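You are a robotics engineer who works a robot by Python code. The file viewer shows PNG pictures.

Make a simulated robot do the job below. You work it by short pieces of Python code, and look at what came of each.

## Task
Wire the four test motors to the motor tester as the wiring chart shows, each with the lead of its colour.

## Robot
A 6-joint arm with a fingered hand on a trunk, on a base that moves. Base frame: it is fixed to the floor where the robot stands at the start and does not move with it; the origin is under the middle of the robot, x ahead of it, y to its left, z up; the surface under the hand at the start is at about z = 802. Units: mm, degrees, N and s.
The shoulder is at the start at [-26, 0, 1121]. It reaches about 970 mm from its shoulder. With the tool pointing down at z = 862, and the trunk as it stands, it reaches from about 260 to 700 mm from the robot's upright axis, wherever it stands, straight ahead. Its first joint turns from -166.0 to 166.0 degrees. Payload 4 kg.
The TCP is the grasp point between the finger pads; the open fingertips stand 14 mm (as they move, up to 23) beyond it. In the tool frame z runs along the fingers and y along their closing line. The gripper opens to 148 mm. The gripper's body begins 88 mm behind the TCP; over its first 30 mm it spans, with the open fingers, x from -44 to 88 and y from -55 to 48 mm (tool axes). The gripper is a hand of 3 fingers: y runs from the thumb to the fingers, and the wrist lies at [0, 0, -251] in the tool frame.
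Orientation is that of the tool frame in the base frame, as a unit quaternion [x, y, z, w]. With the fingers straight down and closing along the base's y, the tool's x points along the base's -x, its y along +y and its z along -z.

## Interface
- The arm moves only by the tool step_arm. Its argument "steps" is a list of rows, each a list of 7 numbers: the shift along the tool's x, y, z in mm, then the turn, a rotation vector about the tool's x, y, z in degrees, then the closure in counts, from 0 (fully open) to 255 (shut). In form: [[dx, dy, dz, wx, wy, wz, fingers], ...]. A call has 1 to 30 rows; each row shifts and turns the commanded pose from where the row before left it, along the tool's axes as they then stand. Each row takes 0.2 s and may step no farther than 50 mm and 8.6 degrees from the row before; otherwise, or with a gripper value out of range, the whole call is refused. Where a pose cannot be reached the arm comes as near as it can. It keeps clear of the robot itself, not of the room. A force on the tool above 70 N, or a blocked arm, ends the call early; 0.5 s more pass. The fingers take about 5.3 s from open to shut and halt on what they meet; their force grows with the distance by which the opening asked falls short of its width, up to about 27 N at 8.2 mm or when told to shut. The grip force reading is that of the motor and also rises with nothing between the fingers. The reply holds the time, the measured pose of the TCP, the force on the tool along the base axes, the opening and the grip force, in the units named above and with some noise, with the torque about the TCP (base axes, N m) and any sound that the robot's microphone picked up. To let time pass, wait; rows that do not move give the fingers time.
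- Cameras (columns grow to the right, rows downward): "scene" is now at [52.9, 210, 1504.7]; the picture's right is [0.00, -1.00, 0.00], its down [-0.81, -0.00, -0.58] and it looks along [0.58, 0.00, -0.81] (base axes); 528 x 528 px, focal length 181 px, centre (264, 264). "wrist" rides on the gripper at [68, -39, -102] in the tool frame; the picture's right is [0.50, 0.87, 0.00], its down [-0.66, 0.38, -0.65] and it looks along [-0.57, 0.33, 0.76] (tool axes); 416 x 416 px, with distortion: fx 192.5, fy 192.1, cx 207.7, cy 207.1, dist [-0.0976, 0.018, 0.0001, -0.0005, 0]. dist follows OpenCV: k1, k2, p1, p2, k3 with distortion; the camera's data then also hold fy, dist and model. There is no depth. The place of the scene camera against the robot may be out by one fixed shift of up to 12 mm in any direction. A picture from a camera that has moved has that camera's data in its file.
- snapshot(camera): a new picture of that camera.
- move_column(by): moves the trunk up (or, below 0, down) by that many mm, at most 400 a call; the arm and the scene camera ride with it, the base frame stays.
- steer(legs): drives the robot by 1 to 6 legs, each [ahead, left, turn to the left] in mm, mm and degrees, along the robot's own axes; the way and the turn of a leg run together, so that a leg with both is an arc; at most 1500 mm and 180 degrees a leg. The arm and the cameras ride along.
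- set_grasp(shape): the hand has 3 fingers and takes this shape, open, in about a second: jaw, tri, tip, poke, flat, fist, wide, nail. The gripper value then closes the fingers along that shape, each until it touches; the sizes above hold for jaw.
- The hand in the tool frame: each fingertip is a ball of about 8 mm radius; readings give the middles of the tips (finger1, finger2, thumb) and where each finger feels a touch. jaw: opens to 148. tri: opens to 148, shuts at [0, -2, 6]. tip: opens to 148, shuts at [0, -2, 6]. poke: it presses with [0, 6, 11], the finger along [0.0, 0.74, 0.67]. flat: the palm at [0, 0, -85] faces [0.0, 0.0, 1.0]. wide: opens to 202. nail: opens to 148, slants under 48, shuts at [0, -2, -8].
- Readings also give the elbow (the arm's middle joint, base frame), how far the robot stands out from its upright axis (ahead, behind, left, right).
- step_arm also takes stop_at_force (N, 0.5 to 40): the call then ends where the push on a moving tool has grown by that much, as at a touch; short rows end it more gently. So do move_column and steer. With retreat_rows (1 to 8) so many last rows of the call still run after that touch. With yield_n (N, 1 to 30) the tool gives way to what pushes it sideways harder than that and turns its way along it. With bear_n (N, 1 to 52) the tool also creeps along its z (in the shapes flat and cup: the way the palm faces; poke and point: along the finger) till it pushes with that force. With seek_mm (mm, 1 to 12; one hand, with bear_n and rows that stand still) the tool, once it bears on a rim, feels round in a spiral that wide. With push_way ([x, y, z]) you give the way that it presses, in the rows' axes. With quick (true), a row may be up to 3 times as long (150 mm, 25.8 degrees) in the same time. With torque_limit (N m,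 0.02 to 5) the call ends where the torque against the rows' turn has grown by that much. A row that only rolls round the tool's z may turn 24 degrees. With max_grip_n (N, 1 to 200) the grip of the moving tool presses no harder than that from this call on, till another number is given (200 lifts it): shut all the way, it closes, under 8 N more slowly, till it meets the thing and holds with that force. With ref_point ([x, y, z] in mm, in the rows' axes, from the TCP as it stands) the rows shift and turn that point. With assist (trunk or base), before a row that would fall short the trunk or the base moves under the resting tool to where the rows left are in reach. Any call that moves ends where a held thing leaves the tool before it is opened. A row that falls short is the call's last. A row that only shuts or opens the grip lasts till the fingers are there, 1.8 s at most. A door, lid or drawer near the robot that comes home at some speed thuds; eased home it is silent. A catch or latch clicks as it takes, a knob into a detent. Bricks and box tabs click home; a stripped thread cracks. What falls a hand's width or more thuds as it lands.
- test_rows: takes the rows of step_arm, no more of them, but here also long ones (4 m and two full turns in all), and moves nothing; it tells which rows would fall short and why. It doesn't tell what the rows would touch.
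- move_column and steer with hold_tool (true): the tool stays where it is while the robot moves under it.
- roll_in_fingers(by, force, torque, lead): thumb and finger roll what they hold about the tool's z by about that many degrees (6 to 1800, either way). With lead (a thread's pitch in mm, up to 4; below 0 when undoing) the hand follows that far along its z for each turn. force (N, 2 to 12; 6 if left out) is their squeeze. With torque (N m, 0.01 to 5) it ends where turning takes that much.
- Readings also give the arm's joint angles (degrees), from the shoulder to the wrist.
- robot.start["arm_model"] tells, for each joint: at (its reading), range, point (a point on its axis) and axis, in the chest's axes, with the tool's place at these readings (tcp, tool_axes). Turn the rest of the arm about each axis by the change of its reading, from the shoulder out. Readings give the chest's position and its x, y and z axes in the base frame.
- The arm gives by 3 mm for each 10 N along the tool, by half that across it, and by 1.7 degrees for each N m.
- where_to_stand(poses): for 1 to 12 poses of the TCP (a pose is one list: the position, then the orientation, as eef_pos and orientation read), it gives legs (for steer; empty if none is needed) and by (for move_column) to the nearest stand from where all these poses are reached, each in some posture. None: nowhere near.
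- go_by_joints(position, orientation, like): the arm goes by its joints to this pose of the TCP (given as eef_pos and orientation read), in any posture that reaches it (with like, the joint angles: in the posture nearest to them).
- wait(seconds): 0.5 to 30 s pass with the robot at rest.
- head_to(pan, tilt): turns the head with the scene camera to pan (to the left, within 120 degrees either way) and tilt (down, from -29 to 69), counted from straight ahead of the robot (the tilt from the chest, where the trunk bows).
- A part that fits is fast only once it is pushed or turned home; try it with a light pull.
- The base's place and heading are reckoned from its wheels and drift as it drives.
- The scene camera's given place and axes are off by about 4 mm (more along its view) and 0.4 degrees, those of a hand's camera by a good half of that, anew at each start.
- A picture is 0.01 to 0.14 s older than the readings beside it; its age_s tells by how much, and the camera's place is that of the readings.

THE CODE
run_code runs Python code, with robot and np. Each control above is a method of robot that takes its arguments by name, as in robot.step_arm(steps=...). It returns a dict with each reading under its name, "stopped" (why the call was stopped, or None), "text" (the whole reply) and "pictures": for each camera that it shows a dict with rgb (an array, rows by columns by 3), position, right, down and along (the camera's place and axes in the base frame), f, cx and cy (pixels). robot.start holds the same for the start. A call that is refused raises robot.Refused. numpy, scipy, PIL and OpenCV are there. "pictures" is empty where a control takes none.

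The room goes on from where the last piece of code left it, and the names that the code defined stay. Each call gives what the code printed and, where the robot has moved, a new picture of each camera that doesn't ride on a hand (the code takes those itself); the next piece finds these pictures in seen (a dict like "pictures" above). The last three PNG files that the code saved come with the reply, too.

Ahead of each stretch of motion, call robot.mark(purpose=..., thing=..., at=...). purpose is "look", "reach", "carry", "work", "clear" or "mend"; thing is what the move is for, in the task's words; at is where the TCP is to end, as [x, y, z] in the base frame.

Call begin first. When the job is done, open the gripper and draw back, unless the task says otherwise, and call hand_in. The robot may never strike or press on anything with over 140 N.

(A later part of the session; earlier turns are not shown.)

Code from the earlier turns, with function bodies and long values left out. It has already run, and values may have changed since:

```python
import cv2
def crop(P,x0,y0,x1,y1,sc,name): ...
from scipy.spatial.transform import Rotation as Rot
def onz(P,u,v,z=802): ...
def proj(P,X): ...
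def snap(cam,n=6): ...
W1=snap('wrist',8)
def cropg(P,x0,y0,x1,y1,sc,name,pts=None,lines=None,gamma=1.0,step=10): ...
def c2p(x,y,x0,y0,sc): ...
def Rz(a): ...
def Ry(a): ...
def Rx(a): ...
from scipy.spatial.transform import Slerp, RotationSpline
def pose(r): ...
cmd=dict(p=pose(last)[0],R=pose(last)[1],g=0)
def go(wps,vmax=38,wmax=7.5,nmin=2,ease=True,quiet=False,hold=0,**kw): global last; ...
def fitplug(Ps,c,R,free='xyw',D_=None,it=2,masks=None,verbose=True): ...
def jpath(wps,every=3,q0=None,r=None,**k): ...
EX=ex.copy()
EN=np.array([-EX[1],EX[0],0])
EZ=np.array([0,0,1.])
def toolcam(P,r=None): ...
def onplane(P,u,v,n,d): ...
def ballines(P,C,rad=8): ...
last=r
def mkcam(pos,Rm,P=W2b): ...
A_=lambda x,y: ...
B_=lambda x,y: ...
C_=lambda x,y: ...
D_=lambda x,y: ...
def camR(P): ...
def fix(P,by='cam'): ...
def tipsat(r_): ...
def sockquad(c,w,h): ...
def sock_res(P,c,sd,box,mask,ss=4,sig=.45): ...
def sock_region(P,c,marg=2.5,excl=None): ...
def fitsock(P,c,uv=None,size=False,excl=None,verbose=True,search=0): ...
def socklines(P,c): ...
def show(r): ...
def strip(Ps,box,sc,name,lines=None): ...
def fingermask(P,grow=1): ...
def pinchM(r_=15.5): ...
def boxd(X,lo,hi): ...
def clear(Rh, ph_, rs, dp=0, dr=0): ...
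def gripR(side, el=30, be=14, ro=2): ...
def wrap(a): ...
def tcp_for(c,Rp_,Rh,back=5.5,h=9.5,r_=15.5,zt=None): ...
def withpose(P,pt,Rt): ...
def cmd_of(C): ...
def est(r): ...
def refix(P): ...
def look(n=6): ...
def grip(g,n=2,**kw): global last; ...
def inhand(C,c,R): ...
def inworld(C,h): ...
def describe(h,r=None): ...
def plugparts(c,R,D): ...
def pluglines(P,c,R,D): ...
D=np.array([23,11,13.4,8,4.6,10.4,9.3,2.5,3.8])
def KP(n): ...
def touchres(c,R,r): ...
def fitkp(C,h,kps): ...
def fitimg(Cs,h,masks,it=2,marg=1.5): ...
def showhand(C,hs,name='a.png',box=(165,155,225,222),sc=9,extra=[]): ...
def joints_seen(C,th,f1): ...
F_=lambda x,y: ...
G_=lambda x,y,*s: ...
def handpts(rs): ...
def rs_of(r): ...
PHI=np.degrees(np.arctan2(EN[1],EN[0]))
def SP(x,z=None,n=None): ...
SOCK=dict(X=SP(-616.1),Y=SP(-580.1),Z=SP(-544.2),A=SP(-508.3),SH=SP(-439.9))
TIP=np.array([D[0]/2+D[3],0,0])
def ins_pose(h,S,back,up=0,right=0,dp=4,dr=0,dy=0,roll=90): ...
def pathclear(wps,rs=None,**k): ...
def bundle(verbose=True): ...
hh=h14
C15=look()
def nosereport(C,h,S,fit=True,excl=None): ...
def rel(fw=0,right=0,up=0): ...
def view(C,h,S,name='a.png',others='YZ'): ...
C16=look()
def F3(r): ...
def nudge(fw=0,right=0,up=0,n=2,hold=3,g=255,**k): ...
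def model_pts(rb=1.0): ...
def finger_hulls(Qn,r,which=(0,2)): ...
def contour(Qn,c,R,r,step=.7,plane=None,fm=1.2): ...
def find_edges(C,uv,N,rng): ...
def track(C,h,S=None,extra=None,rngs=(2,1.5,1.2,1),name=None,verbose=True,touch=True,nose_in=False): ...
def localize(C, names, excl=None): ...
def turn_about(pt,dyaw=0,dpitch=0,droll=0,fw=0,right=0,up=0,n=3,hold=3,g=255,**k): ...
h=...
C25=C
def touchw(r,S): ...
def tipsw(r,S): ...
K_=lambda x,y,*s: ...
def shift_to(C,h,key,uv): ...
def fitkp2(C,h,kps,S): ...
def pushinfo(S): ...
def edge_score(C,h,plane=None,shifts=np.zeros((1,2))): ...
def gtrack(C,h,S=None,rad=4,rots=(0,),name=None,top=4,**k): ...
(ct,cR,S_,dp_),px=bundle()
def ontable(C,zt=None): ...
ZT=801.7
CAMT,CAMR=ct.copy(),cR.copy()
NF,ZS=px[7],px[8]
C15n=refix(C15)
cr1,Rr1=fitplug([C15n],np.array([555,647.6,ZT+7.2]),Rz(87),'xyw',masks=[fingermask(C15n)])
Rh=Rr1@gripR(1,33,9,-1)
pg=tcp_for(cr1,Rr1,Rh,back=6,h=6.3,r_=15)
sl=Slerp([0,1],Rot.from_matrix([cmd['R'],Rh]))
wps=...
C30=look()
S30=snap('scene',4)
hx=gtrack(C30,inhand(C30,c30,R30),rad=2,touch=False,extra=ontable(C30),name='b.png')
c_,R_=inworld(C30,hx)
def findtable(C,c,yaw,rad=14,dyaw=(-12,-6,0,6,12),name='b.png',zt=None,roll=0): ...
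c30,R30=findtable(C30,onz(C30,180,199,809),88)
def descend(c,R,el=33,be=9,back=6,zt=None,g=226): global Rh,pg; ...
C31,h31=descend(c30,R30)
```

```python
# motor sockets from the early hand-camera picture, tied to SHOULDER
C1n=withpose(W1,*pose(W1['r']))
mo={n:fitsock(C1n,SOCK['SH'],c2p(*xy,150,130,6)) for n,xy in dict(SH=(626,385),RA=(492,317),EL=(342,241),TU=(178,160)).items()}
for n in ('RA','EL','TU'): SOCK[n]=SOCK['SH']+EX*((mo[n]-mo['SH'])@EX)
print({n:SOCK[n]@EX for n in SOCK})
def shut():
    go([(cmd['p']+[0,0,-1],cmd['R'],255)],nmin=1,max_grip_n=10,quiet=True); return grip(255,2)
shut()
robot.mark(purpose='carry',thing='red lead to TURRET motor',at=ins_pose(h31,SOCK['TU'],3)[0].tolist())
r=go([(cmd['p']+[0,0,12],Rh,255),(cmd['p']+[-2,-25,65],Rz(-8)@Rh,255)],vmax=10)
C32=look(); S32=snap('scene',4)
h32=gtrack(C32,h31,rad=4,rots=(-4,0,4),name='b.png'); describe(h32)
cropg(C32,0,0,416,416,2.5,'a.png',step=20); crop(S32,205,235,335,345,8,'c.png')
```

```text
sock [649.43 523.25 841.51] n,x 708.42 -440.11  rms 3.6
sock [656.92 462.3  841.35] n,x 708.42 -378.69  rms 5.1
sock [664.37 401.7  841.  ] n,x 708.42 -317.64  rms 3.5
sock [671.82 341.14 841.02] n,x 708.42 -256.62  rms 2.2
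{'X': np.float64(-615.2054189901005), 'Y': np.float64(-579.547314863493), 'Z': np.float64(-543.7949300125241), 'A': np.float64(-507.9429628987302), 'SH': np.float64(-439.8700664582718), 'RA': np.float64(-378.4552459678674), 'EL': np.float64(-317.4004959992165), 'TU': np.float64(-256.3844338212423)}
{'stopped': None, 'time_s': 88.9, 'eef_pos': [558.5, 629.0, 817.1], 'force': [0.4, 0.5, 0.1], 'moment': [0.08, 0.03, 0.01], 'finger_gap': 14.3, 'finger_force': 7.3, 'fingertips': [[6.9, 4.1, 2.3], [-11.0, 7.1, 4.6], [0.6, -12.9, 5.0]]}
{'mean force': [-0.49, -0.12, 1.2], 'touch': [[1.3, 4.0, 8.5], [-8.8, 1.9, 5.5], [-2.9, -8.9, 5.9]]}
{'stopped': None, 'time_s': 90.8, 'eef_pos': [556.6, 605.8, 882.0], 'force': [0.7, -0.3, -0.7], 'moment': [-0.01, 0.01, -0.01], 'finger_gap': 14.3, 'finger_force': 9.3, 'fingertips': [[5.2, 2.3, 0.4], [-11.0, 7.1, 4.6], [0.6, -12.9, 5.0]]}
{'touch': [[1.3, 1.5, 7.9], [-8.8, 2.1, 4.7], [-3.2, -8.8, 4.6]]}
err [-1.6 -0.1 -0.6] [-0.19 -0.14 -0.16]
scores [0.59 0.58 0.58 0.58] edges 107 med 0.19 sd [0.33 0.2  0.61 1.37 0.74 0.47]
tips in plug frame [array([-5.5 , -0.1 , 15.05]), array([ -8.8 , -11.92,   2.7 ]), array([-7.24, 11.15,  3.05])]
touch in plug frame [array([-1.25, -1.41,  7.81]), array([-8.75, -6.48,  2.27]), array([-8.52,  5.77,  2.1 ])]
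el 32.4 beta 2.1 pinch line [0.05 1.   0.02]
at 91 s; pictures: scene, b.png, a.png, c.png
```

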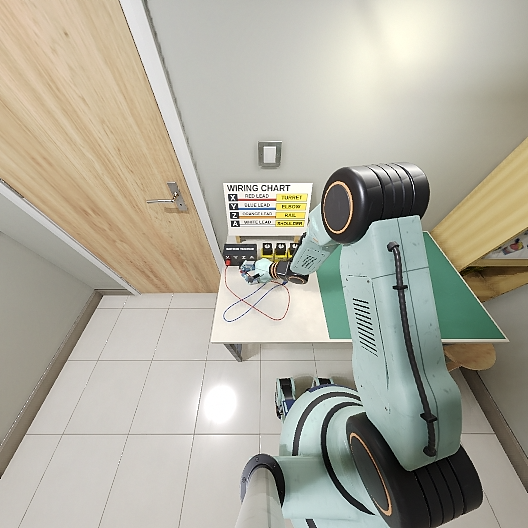

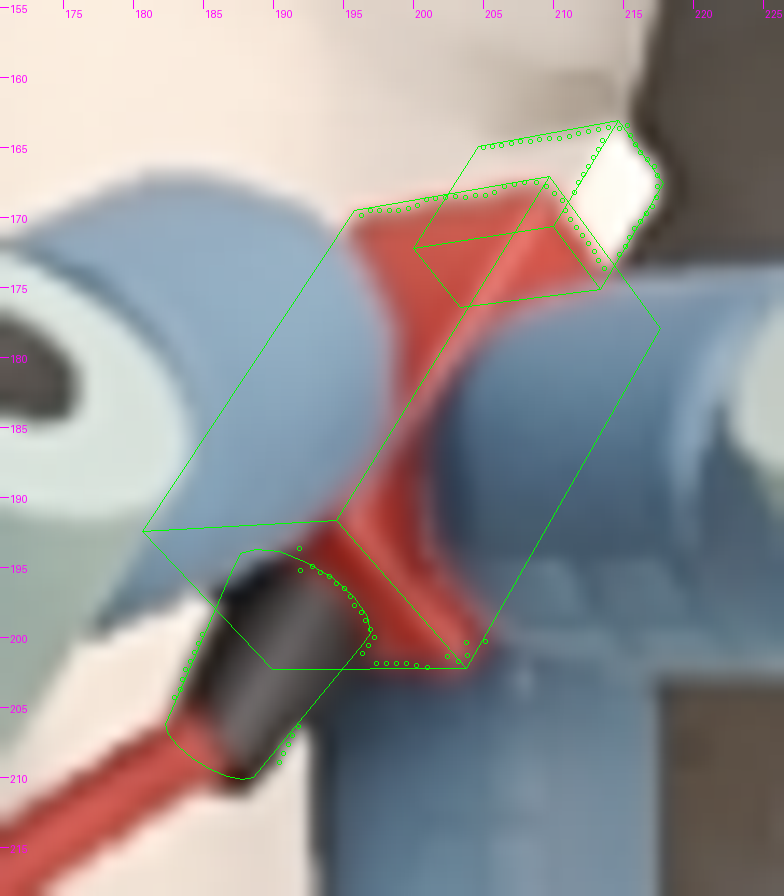

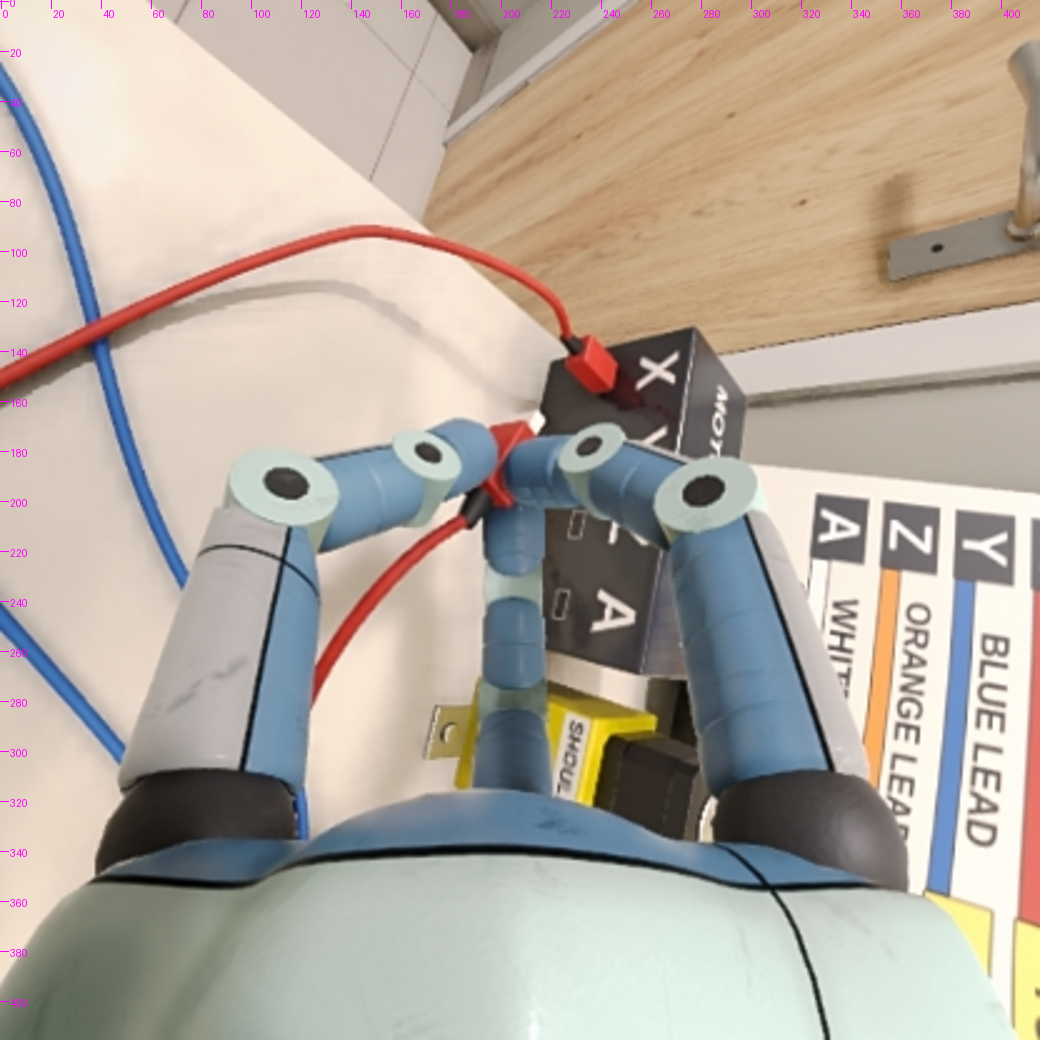

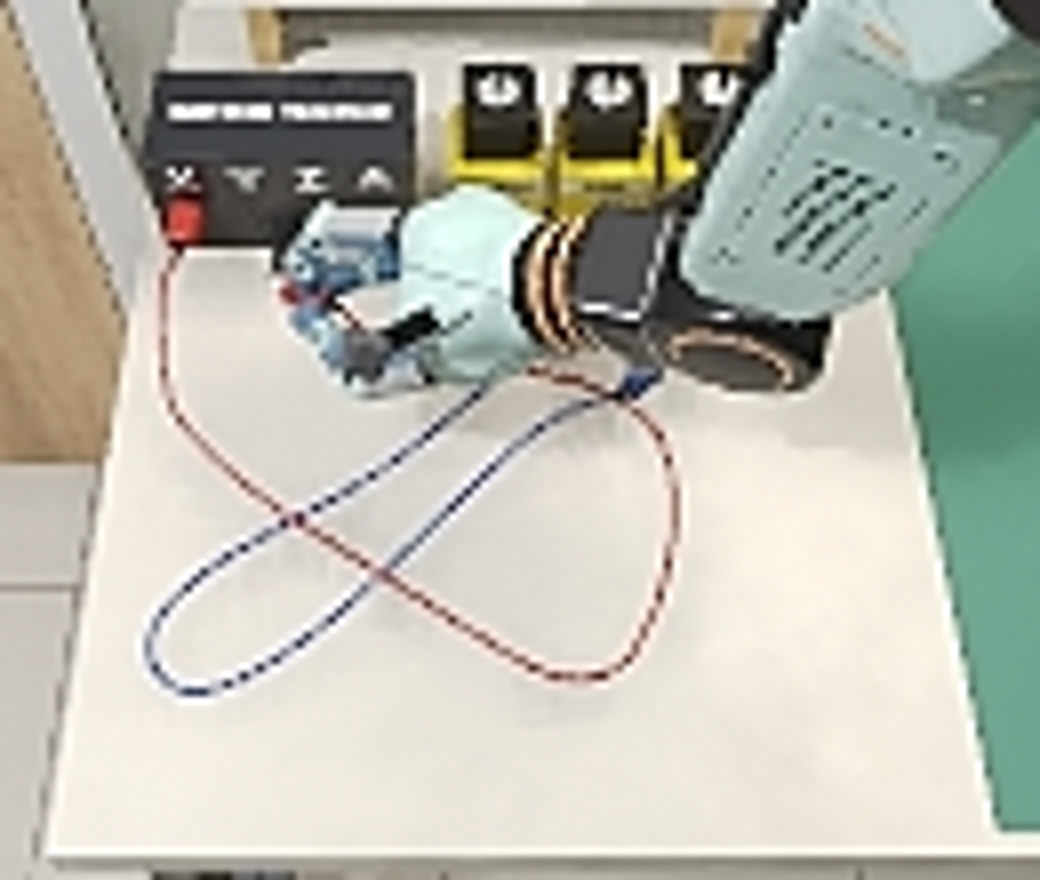

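```python
def need_dp(h,margin=2.5,lo=2):
    M=Rx(90)@h[1].T; H,rad,nm=handpts(rs_of(last)); rad=np.where(nm=='wrist',55,rad)
    for dp in np.arange(lo,15,.5):
        X=((H-h[0])@M.T-TIP)@Ry(dp).T
        if (X[:,2]-rad).min()+ZS-ZT>=margin: return dp
dp=need_dp(h32); print('dp',dp,need_dp(hh))
pa,Ra=ins_pose(h32,SOCK['TU'],20,14,dp=dp)
sl=Slerp([0,1],Rot.from_matrix([cmd['R'],Ra]))
wps=[([560,470,905],sl(.5).as_matrix(),255),([595,350,885],sl(.9).as_matrix(),255),(pa,Ra,255)]
pathclear(wps,wmax=6,vmax=25); jpath(wps,5,wmax=6,vmax=25)
r=go(wps,wmax=6,vmax=25,hold=1)
C33=look(); S33=snap('scene',4)
h33=gtrack(C33,h32,rad=3,rots=(-4,0,4),name='b.png'); describe(h33)
cropg(C33,0,0,416,416,2.5,'a.png',step=20,lines=sum([socklines(C33,SOCK[k]) for k in ('TU','EL','RA')],[])); crop(S33,205,235,335,345,8,'c.png')
```

```text
dp 4.5 2.0
table [63. 65. 68. 70. 71. 72. 70. 68. 66. 63. 61. 58. 55. 52. 49. 45. 41. 35. 23. 17.]
boxes [57. 58. 61. 66. 69. 74. 76. 79. 82. 83. 85. 85. 84. 81. 76. 70. 63. 52. 38. 31.]
0 [558. 606. 883.] [-13.  39. 120. -61. -49.  73.] 0.0
5 [559. 542. 900.] [ -2.  42. 126. -62. -66.  88.] 0.0
10 [560. 461. 905.] [  9.  48. 130. -63. -82. 106.] 0.0
15 [584. 373. 892.] [ 19.  54. 129. -61. -92. 129.] 0.0
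19 [625. 325. 858.] [ 22.  60. 122. -55. -92. 149.] 0.0
{'stopped': None, 'time_s': 95.1, 'eef_pos': [623.0, 322.2, 857.0], 'force': [0.6, 1.8, -0.3], 'moment': [0.03, -0.02, 0.0], 'finger_gap': 14.9, 'finger_force': 9.9, 'fingertips': [[5.6, 3.3, 1.7], [-11.4, 5.9, 4.8], [0.6, -12.9, 5.0]]}
{'touch': [[1.4, 1.3, 5.9], [-9.4, 1.7, 4.1], [-3.3, -9.3, 5.1]]}
err [-2.15 -2.41 -1.05] [ 0.28 -0.01 -0.19]
scores [0.57 0.57 0.57 0.56] edges 121 med 0.19 sd [0.31 0.18 0.56 1.15 0.7  0.44]
tips in plug frame [array([-3.48, -0.8 , 14.63]), array([ -8.57, -11.3 ,   1.63]), array([-6.72, 10.91,  2.36])]
touch in plug frame [array([-2.42, -1.22,  8.47]), array([-9.12, -6.63,  1.69]), array([-7.74,  5.89,  0.97])]
el 32.3 beta 3.0 pinch line [ 0.05  1.   -0.  ]
at 95 s; pictures: scene, b.png, a.png, c.png
```

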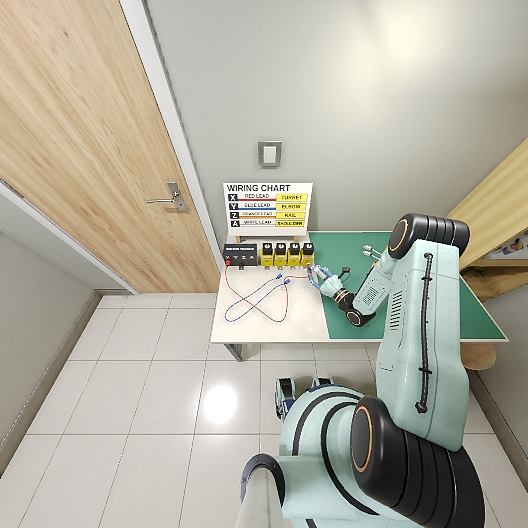

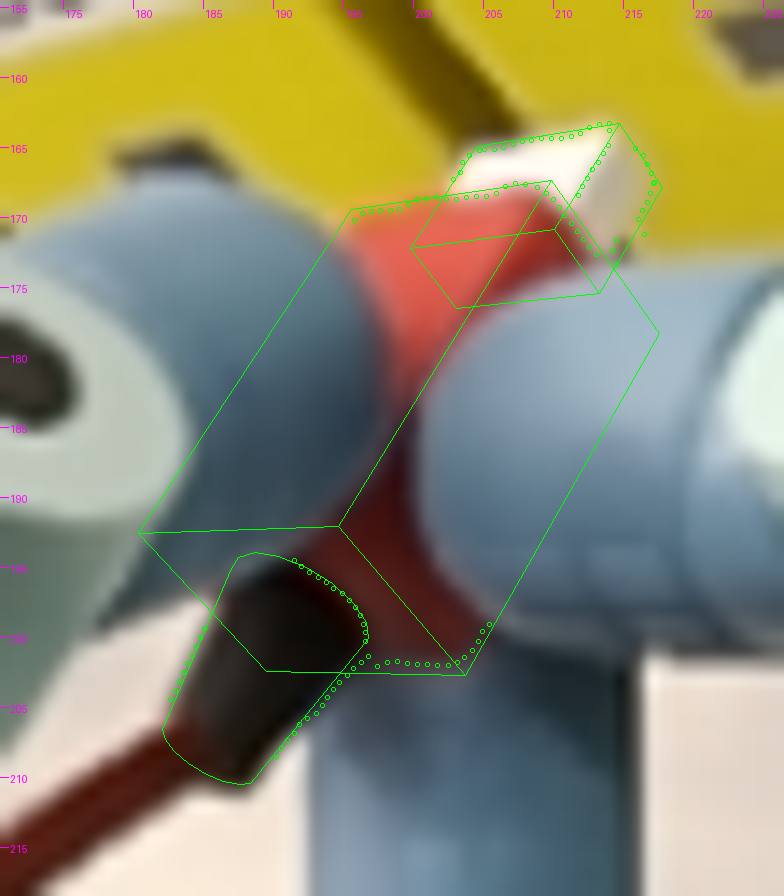

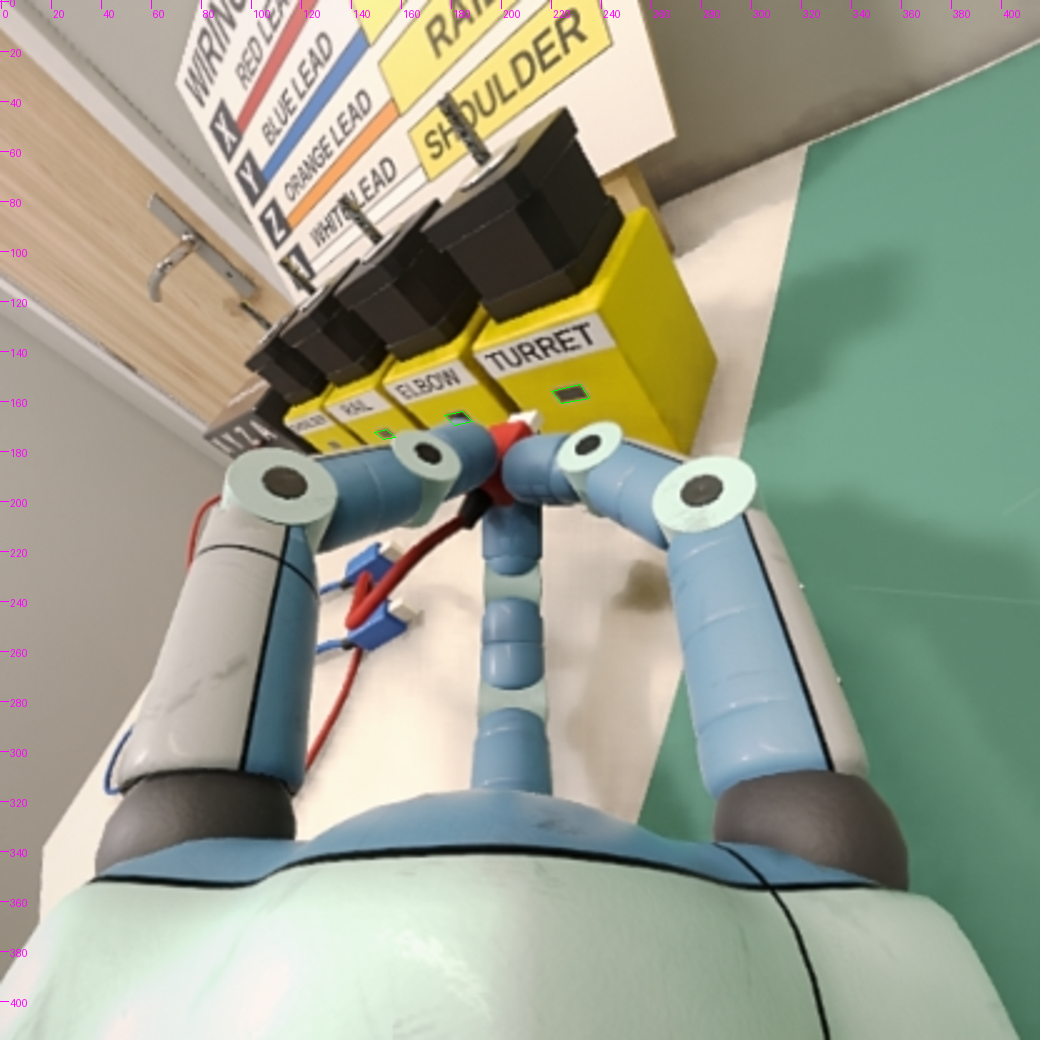

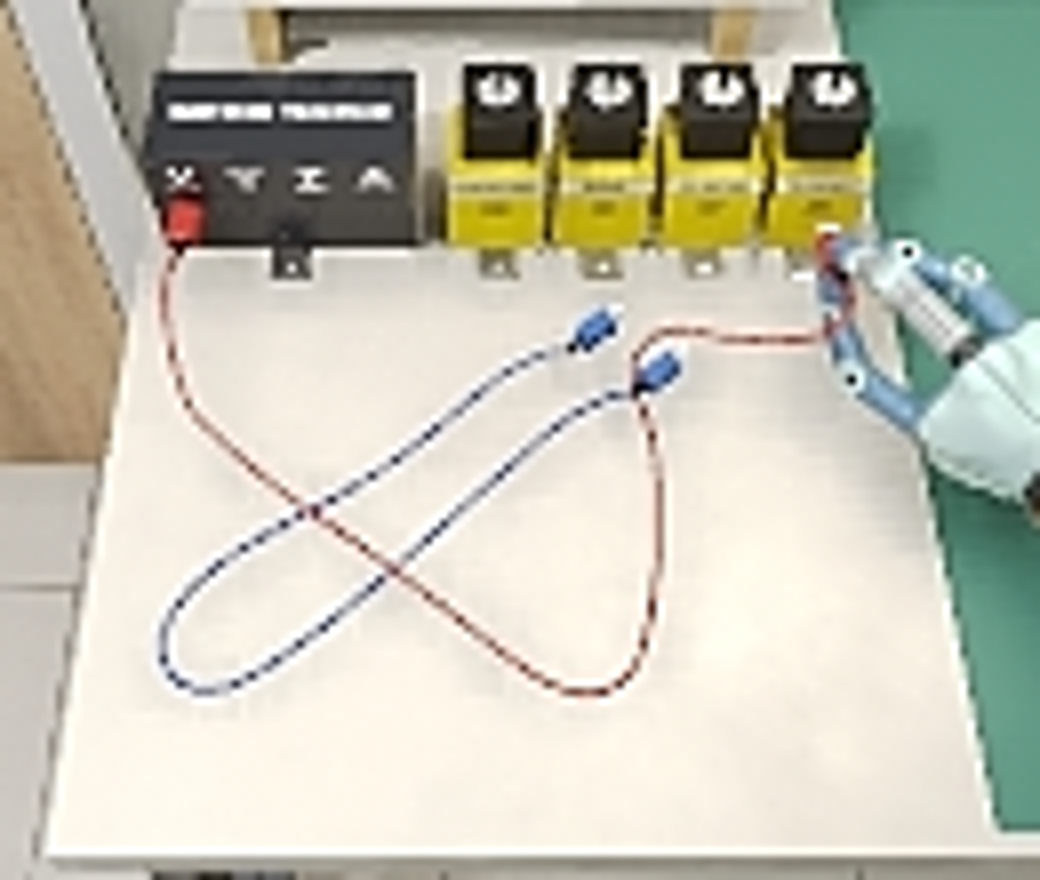

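```python
SOFF=EN*-1+EX*.5+EZ*.8
def target_from(C,h,S,back,**k):
    # commanded pose that puts the nose there, given the localized picture C
    p,R=ins_pose(h,S+SOFF,back,**k); return cmd['p']+(p-C['pt']),R@C['Rt'].T@cmd['R']
def sync():
    cmd['p'],cmd['R']=est(last)
sync()
print((fitsock(C33,SOCK['TU'],search=2)-SOCK['TU'])@np.c_[EX,EZ])
L33=localize(C33,['TU']); nosereport(L33,h33,SOCK['TU']+SOFF)
p2,R2=target_from(L33,h33,SOCK['TU'],5,dp=4.5,dy=-1.5,up=.2)
go([(p2-EN*4+EZ*5,R2,255)],vmax=6,quiet=True)
r=go([(p2,R2,255)],vmax=2,ease=False,stop_at_force=3,hold=1)
C34=look(); h34=track(C34,h33,rngs=(1,1))
def plugmask(C,h,grow=1):
    Qn=mkcam(CAMT,CAMR,C); m=np.zeros((416,416),np.uint8)
    for X in model_pts(): cv2.fillConvexPoly(m,(cv2.convexHull(proj(Qn,X@h[1].T+h[0]).astype(np.float32))*16).astype(np.int32),1,shift=4)
    for H in finger_hulls(Qn,C['r'],(0,1,2)): cv2.fillConvexPoly(m,(H*16).astype(np.int32),1,shift=4)
    return cv2.dilate(m,np.ones((2*grow+1,)*2,np.uint8))>0
def aim(C,h,key,name='a.png',use=None):
    L=localize(C,use or [key],excl=plugmask(C,h)); print('raw',end=' '); nosereport(C,h,SOCK[key]+SOFF); d=nosereport(L,h,SOCK[key]+SOFF)
    strip([L,L],(180,145,228,219),12,name,lines=[[],socklines(L,SOCK[key])+pluglines(L,*inworld(L,h),D)]); return L,d
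L34,d=aim(C34,h34,'TU')
```

```text
sock [671.86 340.8  842.52] n,x 708.42 -256.29  rms 2.9
[0.1  0.26]
nose: back 21.82 right 1.72 up 12.03 yaw,pitch,roll [-0.19  4.51 91.58]
{'stopped': None, 'time_s': 97.3, 'eef_pos': [640.0, 327.5, 845.6], 'force': [0.0, 0.8, 0.5], 'moment': [0.01, -0.01, -0.01], 'finger_gap': 15.2, 'finger_force': 10.5, 'fingertips': [[5.6, 3.3, 1.7], [-11.4, 5.9, 4.8], [0.6, -12.9, 5.0]]}
{'touch': [[1.0, 0.0, 5.8], [-8.8, 2.9, 3.5], [-3.1, -8.4, 5.3]]}
err [0.67 0.47 0.48] [-0.13 -0.08  0.11]
edges 123 med 0.27 sd [0.31 0.19 0.55 1.21 0.65 0.43]
raw nose: back 3.92 right -0.11 up 1.14 yaw,pitch,roll [-2.11  4.64 90.2 ]
nose: back 4.23 right -0.08 up 0.74 yaw,pitch,roll [-2.11  4.64 90.2 ]
at 97 s; pictures: scene, a.png
```

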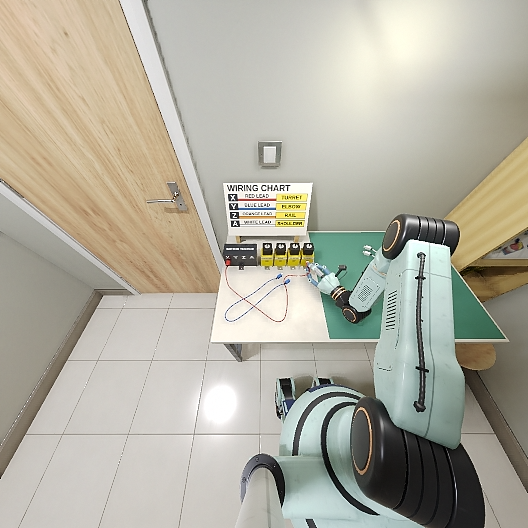

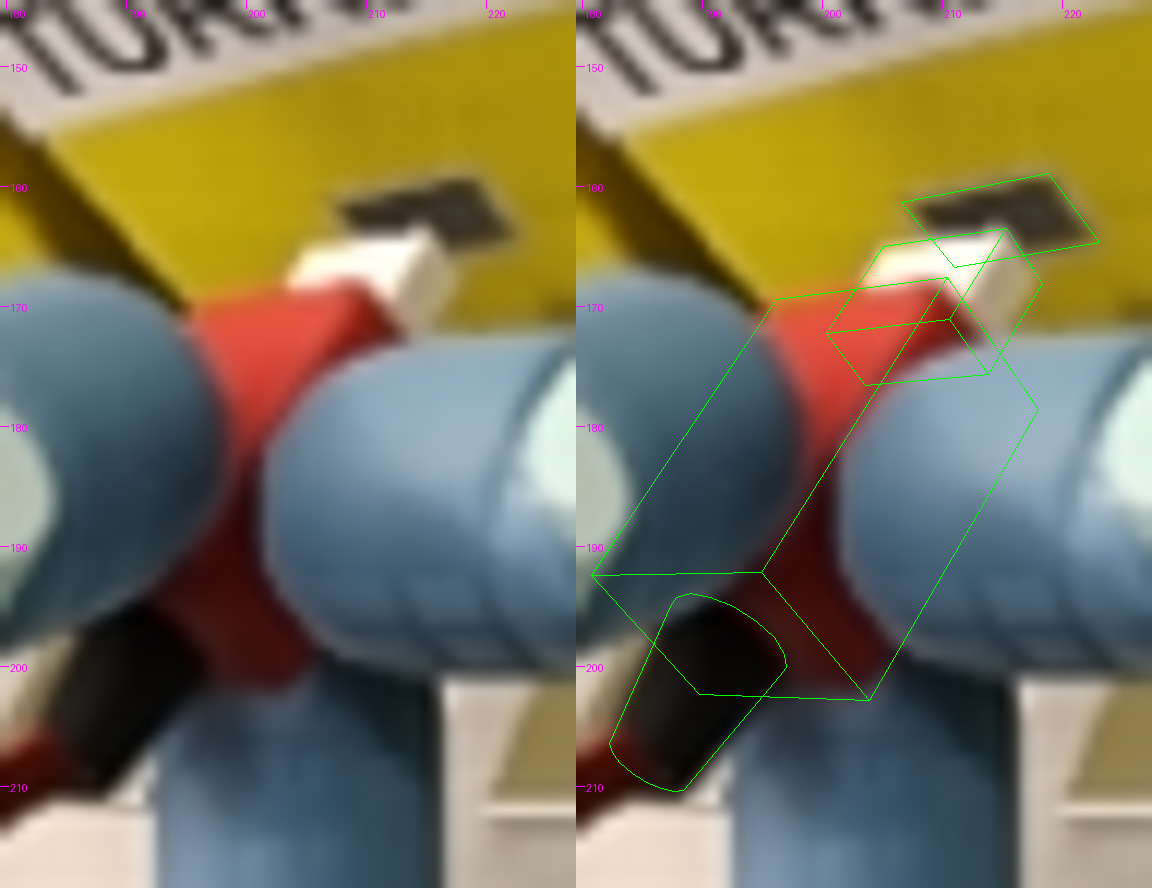

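```python
robot.mark(purpose='work',thing='red lead into TURRET socket',at=rel(12,0,-.6).tolist())
def status(h,key,Cs=None):
    C=look(3); h=track(C,h,SOCK[key]+SOFF-EN,rngs=(2,1.5,1),verbose=False); nosereport(C,h,SOCK[key]+SOFF)
    print('   touch',[None if t is None else (h[1].T@(np.array(t)-h[0])).round(1) for t in (last.get('touch') or [])])
    if Cs is not None: Cs.append((C,h))
    return h
def film(Cs,name='a.png',box=(178,150,226,219)):
    strip([c for c,_ in Cs],box,min(12,1400/len(Cs)/(box[2]-box[0])),name)
Cs=[]
r=nudge(-d@EN+3,-d@EX,-d[2]*.8,n=6,hold=3); hc=status(h34,'TU',Cs)
f=F3(r)
if np.hypot(f[1],f[2])<1.8:
    r=nudge(3,0,0,n=3,hold=3,max_grip_n=200); hc=status(hc,'TU',Cs)
film(Cs)
```

```text
F(fw,right,up) [-3.14  0.42 -0.62] M [-0.02, 0.0, 0.03] grip 9.7 None {}
nose: back -1.72 right 0.56 up 0.30 yaw,pitch,roll [-3.33  4.98 87.26]
   touch [array([ 0.1, -0.2,  7. ]), array([-7.6, -7.1,  0.9]), array([-6.9,  6.7,  1.4])]
F(fw,right,up) [-7.03  4.85 -0.58] M [0.01, 0.03, 0.0] grip 26.8 None {}
nose: back -1.96 right 0.23 up 1.13 yaw,pitch,roll [ 0.99  4.27 89.31]
   touch [array([1.6, 0.7, 7.3]), array([-7.1, -5.8,  2.9]), array([-5.4,  5.8,  2.5])]
at 101 s; pictures: scene, a.png
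```

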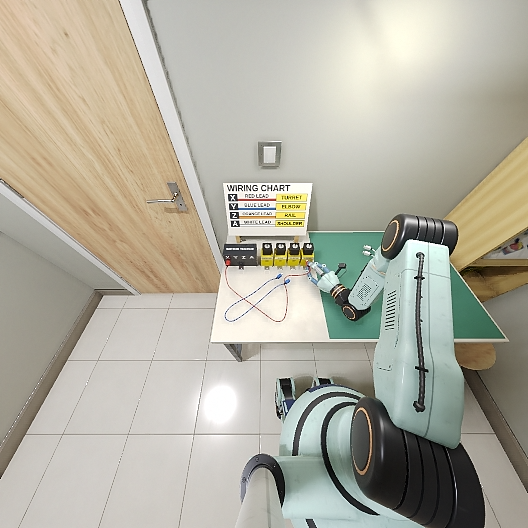

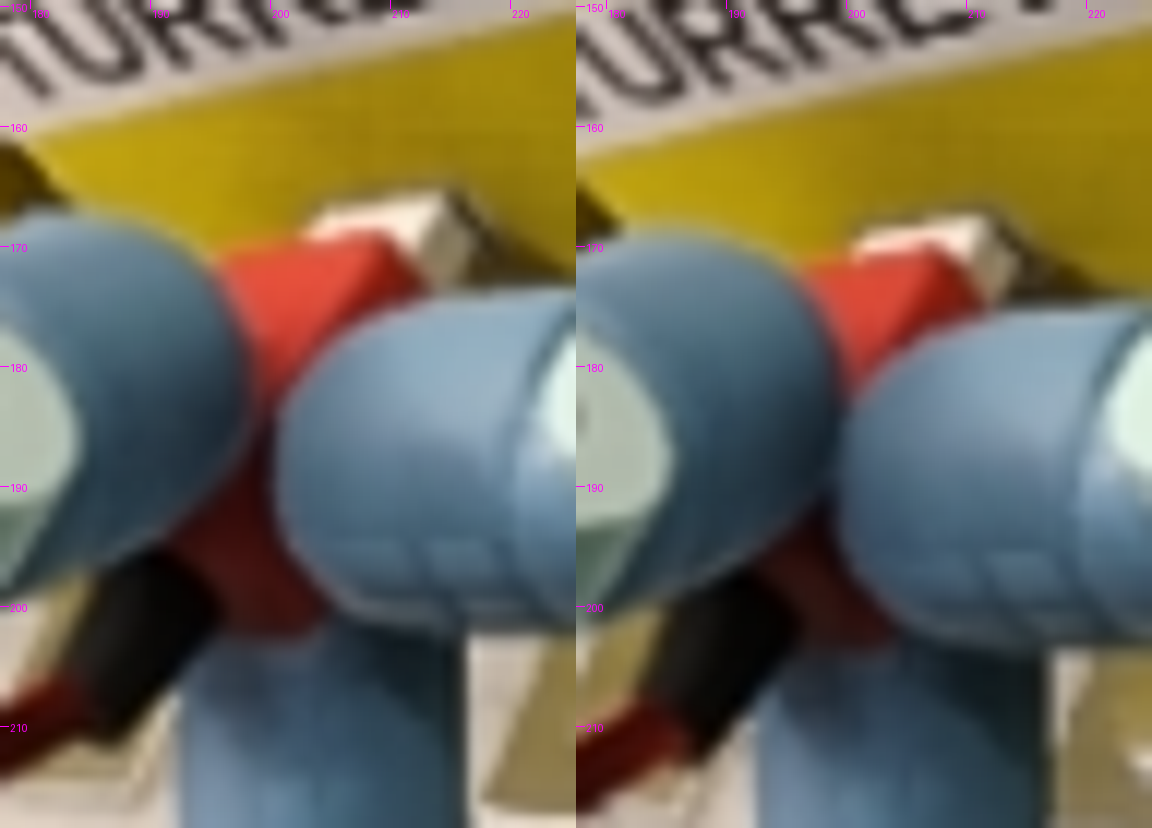

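```python
Cs=[]
for i in range(4):
    r=nudge(2.5,-.3,0,n=2,hold=2); hc=status(hc,'TU',Cs); pushinfo(SOCK['TU'])
    tt=[hc[1].T@(np.array(t)-hc[0]) for t in r['touch'][1:] if t is not None]
    if 'heard' in r or len(tt)<2 or np.mean(tt,0)[0]>-3 or np.mean(tt,0)[2]>5: break
film(Cs)
```

```text
F(fw,right,up) [-10.81   5.77   0.08] M [0.01, 0.01, 0.0] grip 26.9 None {}
nose: back -2.15 right 0.46 up 0.19 yaw,pitch,roll [ 2.19  4.36 90.33]
   touch [array([1.2, 0.7, 7.3]), array([-6.6, -5.8,  2.4]), array([-5.5,  5.7,  2.9])]
   tcp [-24.9  11.8   2.9] [array([-16.7,   8.9,   3. ]), array([-25.2,   4.4,  -2.9]), array([-23.2,   4.8,   8.5])]
F(fw,right,up) [-15.44   7.51  -0.39] M [0.0, 0.02, 0.03] grip 27.8 None {}
nose: back -2.19 right 0.90 up 0.04 yaw,pitch,roll [ 2.5   4.51 89.16]
   touch [array([1.3, 0.2, 7.2]), array([-5.7, -5.9,  2. ]), array([-6.1,  5.9,  2.3])]
   tcp [-24.4  12.1   2.8] [array([-16.6,   9.3,   2.5]), array([-24.3,   4.6,  -3. ]), array([-23.8,   4.7,   8.7])]
F(fw,right,up) [-14.97   8.14   0.  ] M [-0.03, 0.02, -0.05] grip 27.3 None {}
nose: back -4.18 right 0.53 up 1.34 yaw,pitch,roll [ 2.79  3.4  88.48]
   touch [array([ 1.8, -1.4,  6.8]), array([-5.1, -6.6,  3.6]), array([-4.8,  6.2,  3. ])]
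   tcp [-22.2  11.8   3.5] [array([-14.2,   8.7,   2. ]), array([-21.6,   6. ,  -2.9]), array([-20.5,   5. ,   9.9])]
F(fw,right,up) [-14.5    9.15  -0.22] M [0.0, 0.03, -0.07] grip 27.4 None {}
nose: back -6.55 right 1.85 up 1.04 yaw,pitch,roll [-0.2   2.92 86.36]
   touch [array([ 2. , -1.6,  6.6]), array([-5.8, -6.2,  3.9]), array([-5. ,  5.9,  2.5])]
   tcp [-19.9  11.7   3.1] [array([-12. ,   9. ,   1.6]), array([-20.1,   6.5,  -2.8]), array([-18.6,   4.4,   9.1])]
at 105 s; pictures: scene, a.png
```

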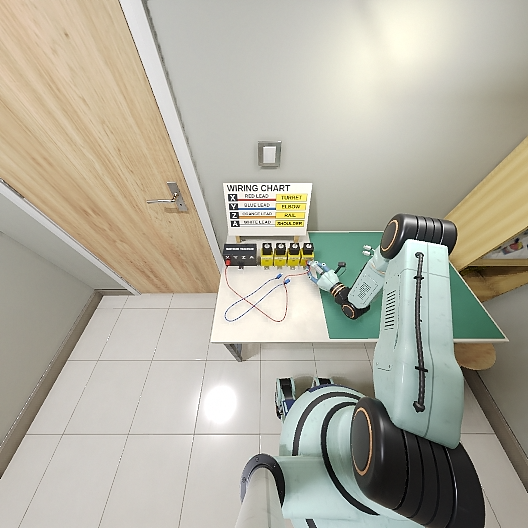

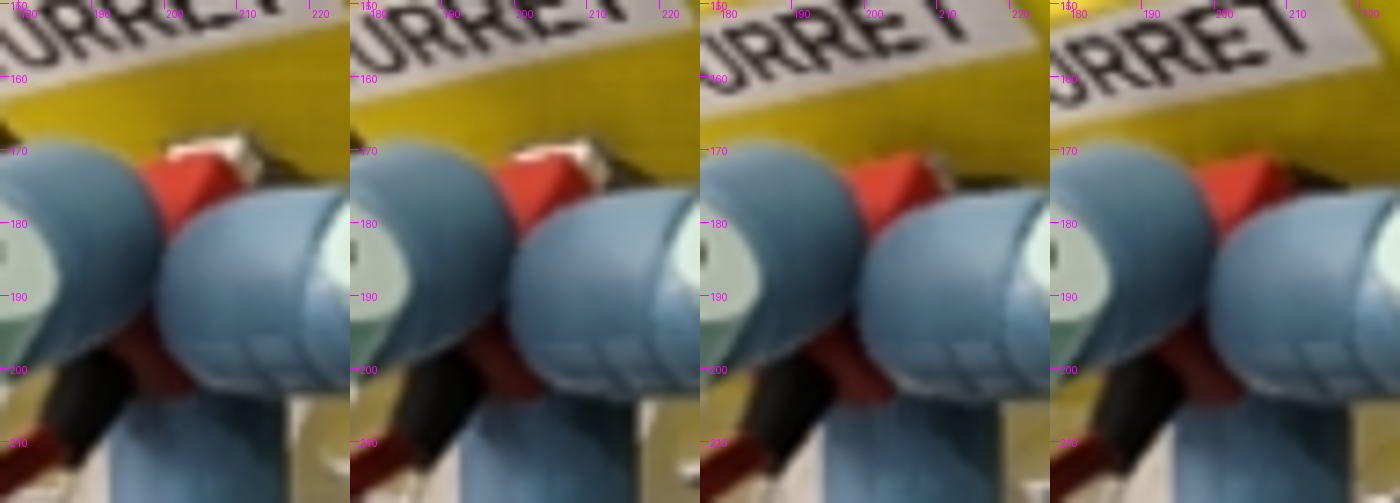

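```python
Cs=[]; snapped=False
for i in range(3):
    r=nudge(2,.3,0,n=2,hold=2); hc=status(hc,'TU',Cs); pushinfo(SOCK['TU'])
    snapped|='heard' in r
    if F3(r)[0]<-18 and snapped or F3(r)[0]<-22: break
film(Cs)
```

```text
F(fw,right,up) [-15.93   9.19  -0.82] M [-0.01, 0.0, -0.09] grip 26.6 None {'heard': 'snap'}
nose: back -6.72 right 0.68 up 0.46 yaw,pitch,roll [-0.53  2.93 89.13]
   touch [array([ 2. , -1.2,  6.7]), array([-4.7, -6.7,  3.3]), array([-4.6,  6.3,  3.1])]
   tcp [-19.7  10.9   2.6] [array([-11.9,   7.7,   1.1]), array([-18.8,   4.3,  -4.2]), array([-18. ,   4. ,   8.8])]
F(fw,right,up) [-20.53   7.22  -0.9 ] M [-0.02, -0.02, -0.04] grip 27.0 None {}
nose: back -8.20 right 0.70 up 0.60 yaw,pitch,roll [-0.97  2.7  88.83]
   touch [array([ 2.3, -1.7,  7.1]), array([-4.9, -6.7,  4.2]), array([-4. ,  6. ,  3.6])]
   tcp [-17.6  11.2   2.6] [array([-10.2,   8.1,   0.6]), array([-17.5,   5.1,  -4. ]), array([-16. ,   4.3,   8.6])]
at 107 s; pictures: scene, a.png
```

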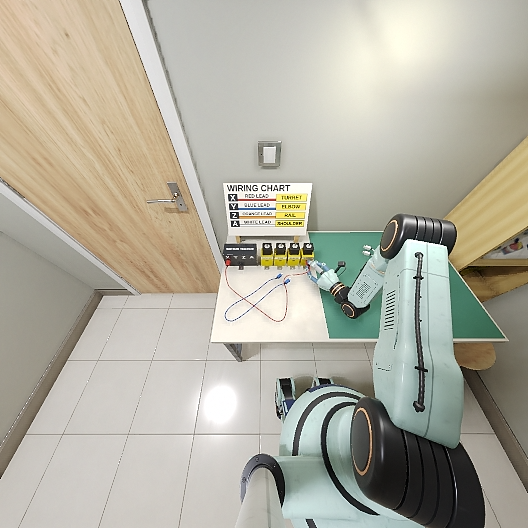

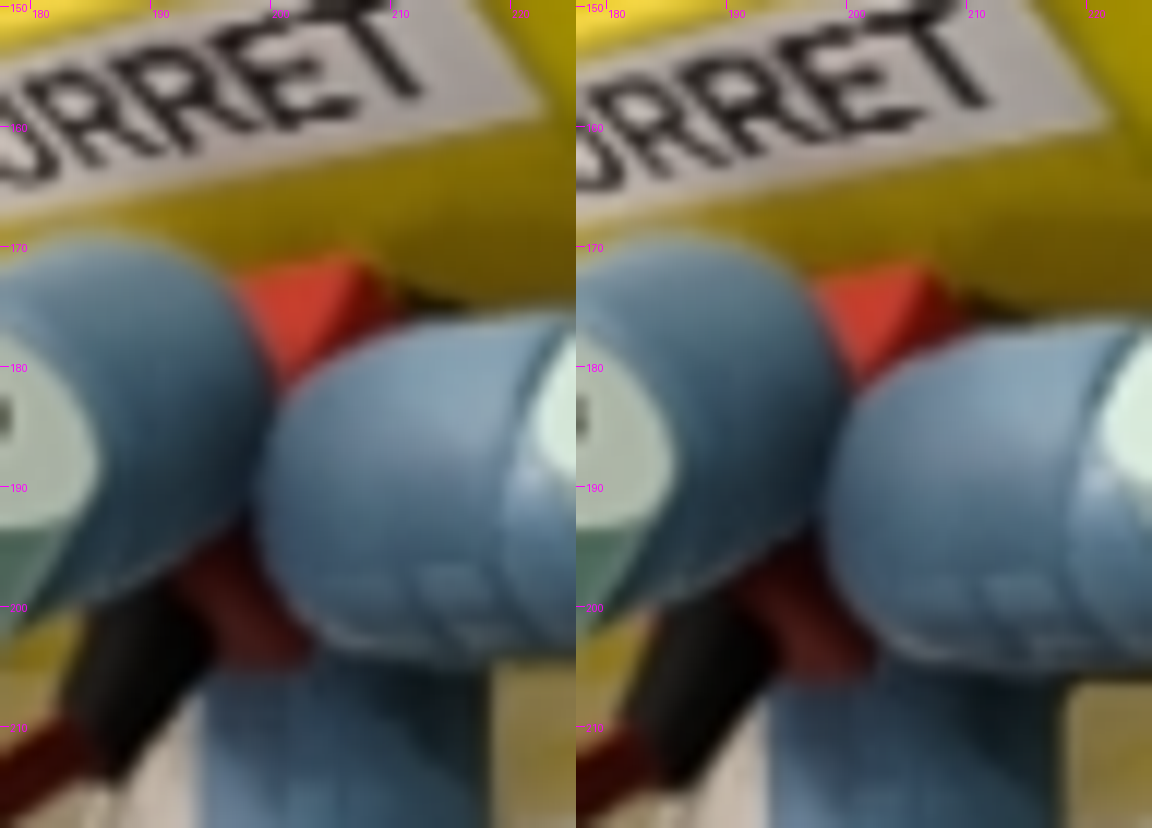

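```python
def finish(key,thing):
    p,_=est(last); dd=p-cmd['p']
    r=nudge(dd@EN-2,dd@EX+.3,dd[2],n=3,hold=2); pushinfo(SOCK[key])
    for i in range(3):
        if F3(last)[0]>3: break
        r=nudge(-np.clip((4.5-F3(last)[0])*.5,1,3),0,0,n=1,hold=3); pushinfo(SOCK[key])
    robot.mark(purpose='clear',thing=thing,at=rel(-20,25,25).tolist())
    r=go([(rel(.8),cmd['R'],213)],nmin=1,hold=3,quiet=True); print(F3(r),r.get('touch'),r['fingertips'])
    C=look(4); S=SOCK[key]+SOFF
    hx=gtrack(C,inhand(C,S-EN*11.5,Rz(PHI)@Rx(90)),S,rots=(-4,0,4),name='b.png',touch=False,nose_in=True); nosereport(C,hx,S)
    cropg(C,0,0,416,416,2.5,'a.png',step=20); Sx=snap('scene',4); crop(Sx,205,235,335,345,8,'c.png'); return C,Sx
C35,S35=finish('TU','red lead')
```

```text
F(fw,right,up) [-0.97 -0.02 -2.68] M [-0.05, -0.03, -0.1] grip 26.5 None {}
   tcp [-19.4  10.9   2.8] [array([-13. ,   8.1,  -0.4]), array([-19.1,   4.1,  -3.4]), array([-18.6,   4. ,   8.6])]
F(fw,right,up) [ 4.72  0.17 -2.19] M [-0.02, 0.01, -0.1] grip 27.2 None {}
   tcp [-19.9  11.3   2.5] [array([-12.5,   8.9,  -2.2]), array([-19.1,   5.1,  -3.9]), array([-18.6,   4.4,   8.3])]
[1.87 0.77 2.35] [None, [-44.9, 33.3, -39.5], None] [[6.8, 4.7, 0.2], [-11.5, 8.1, 4.2], [-0.1, -14.9, 3.5]]
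scores [0.42 0.41 0.41 0.41] edges 77 med 0.15 sd [0.25 0.22 0.57 2.96 1.55 1.11]
nose: back -6.70 right 0.21 up -0.59 yaw,pitch,roll [-1.82  5.93 86.22]
at 111 s; pictures: scene, b.png, a.png, c.png
```

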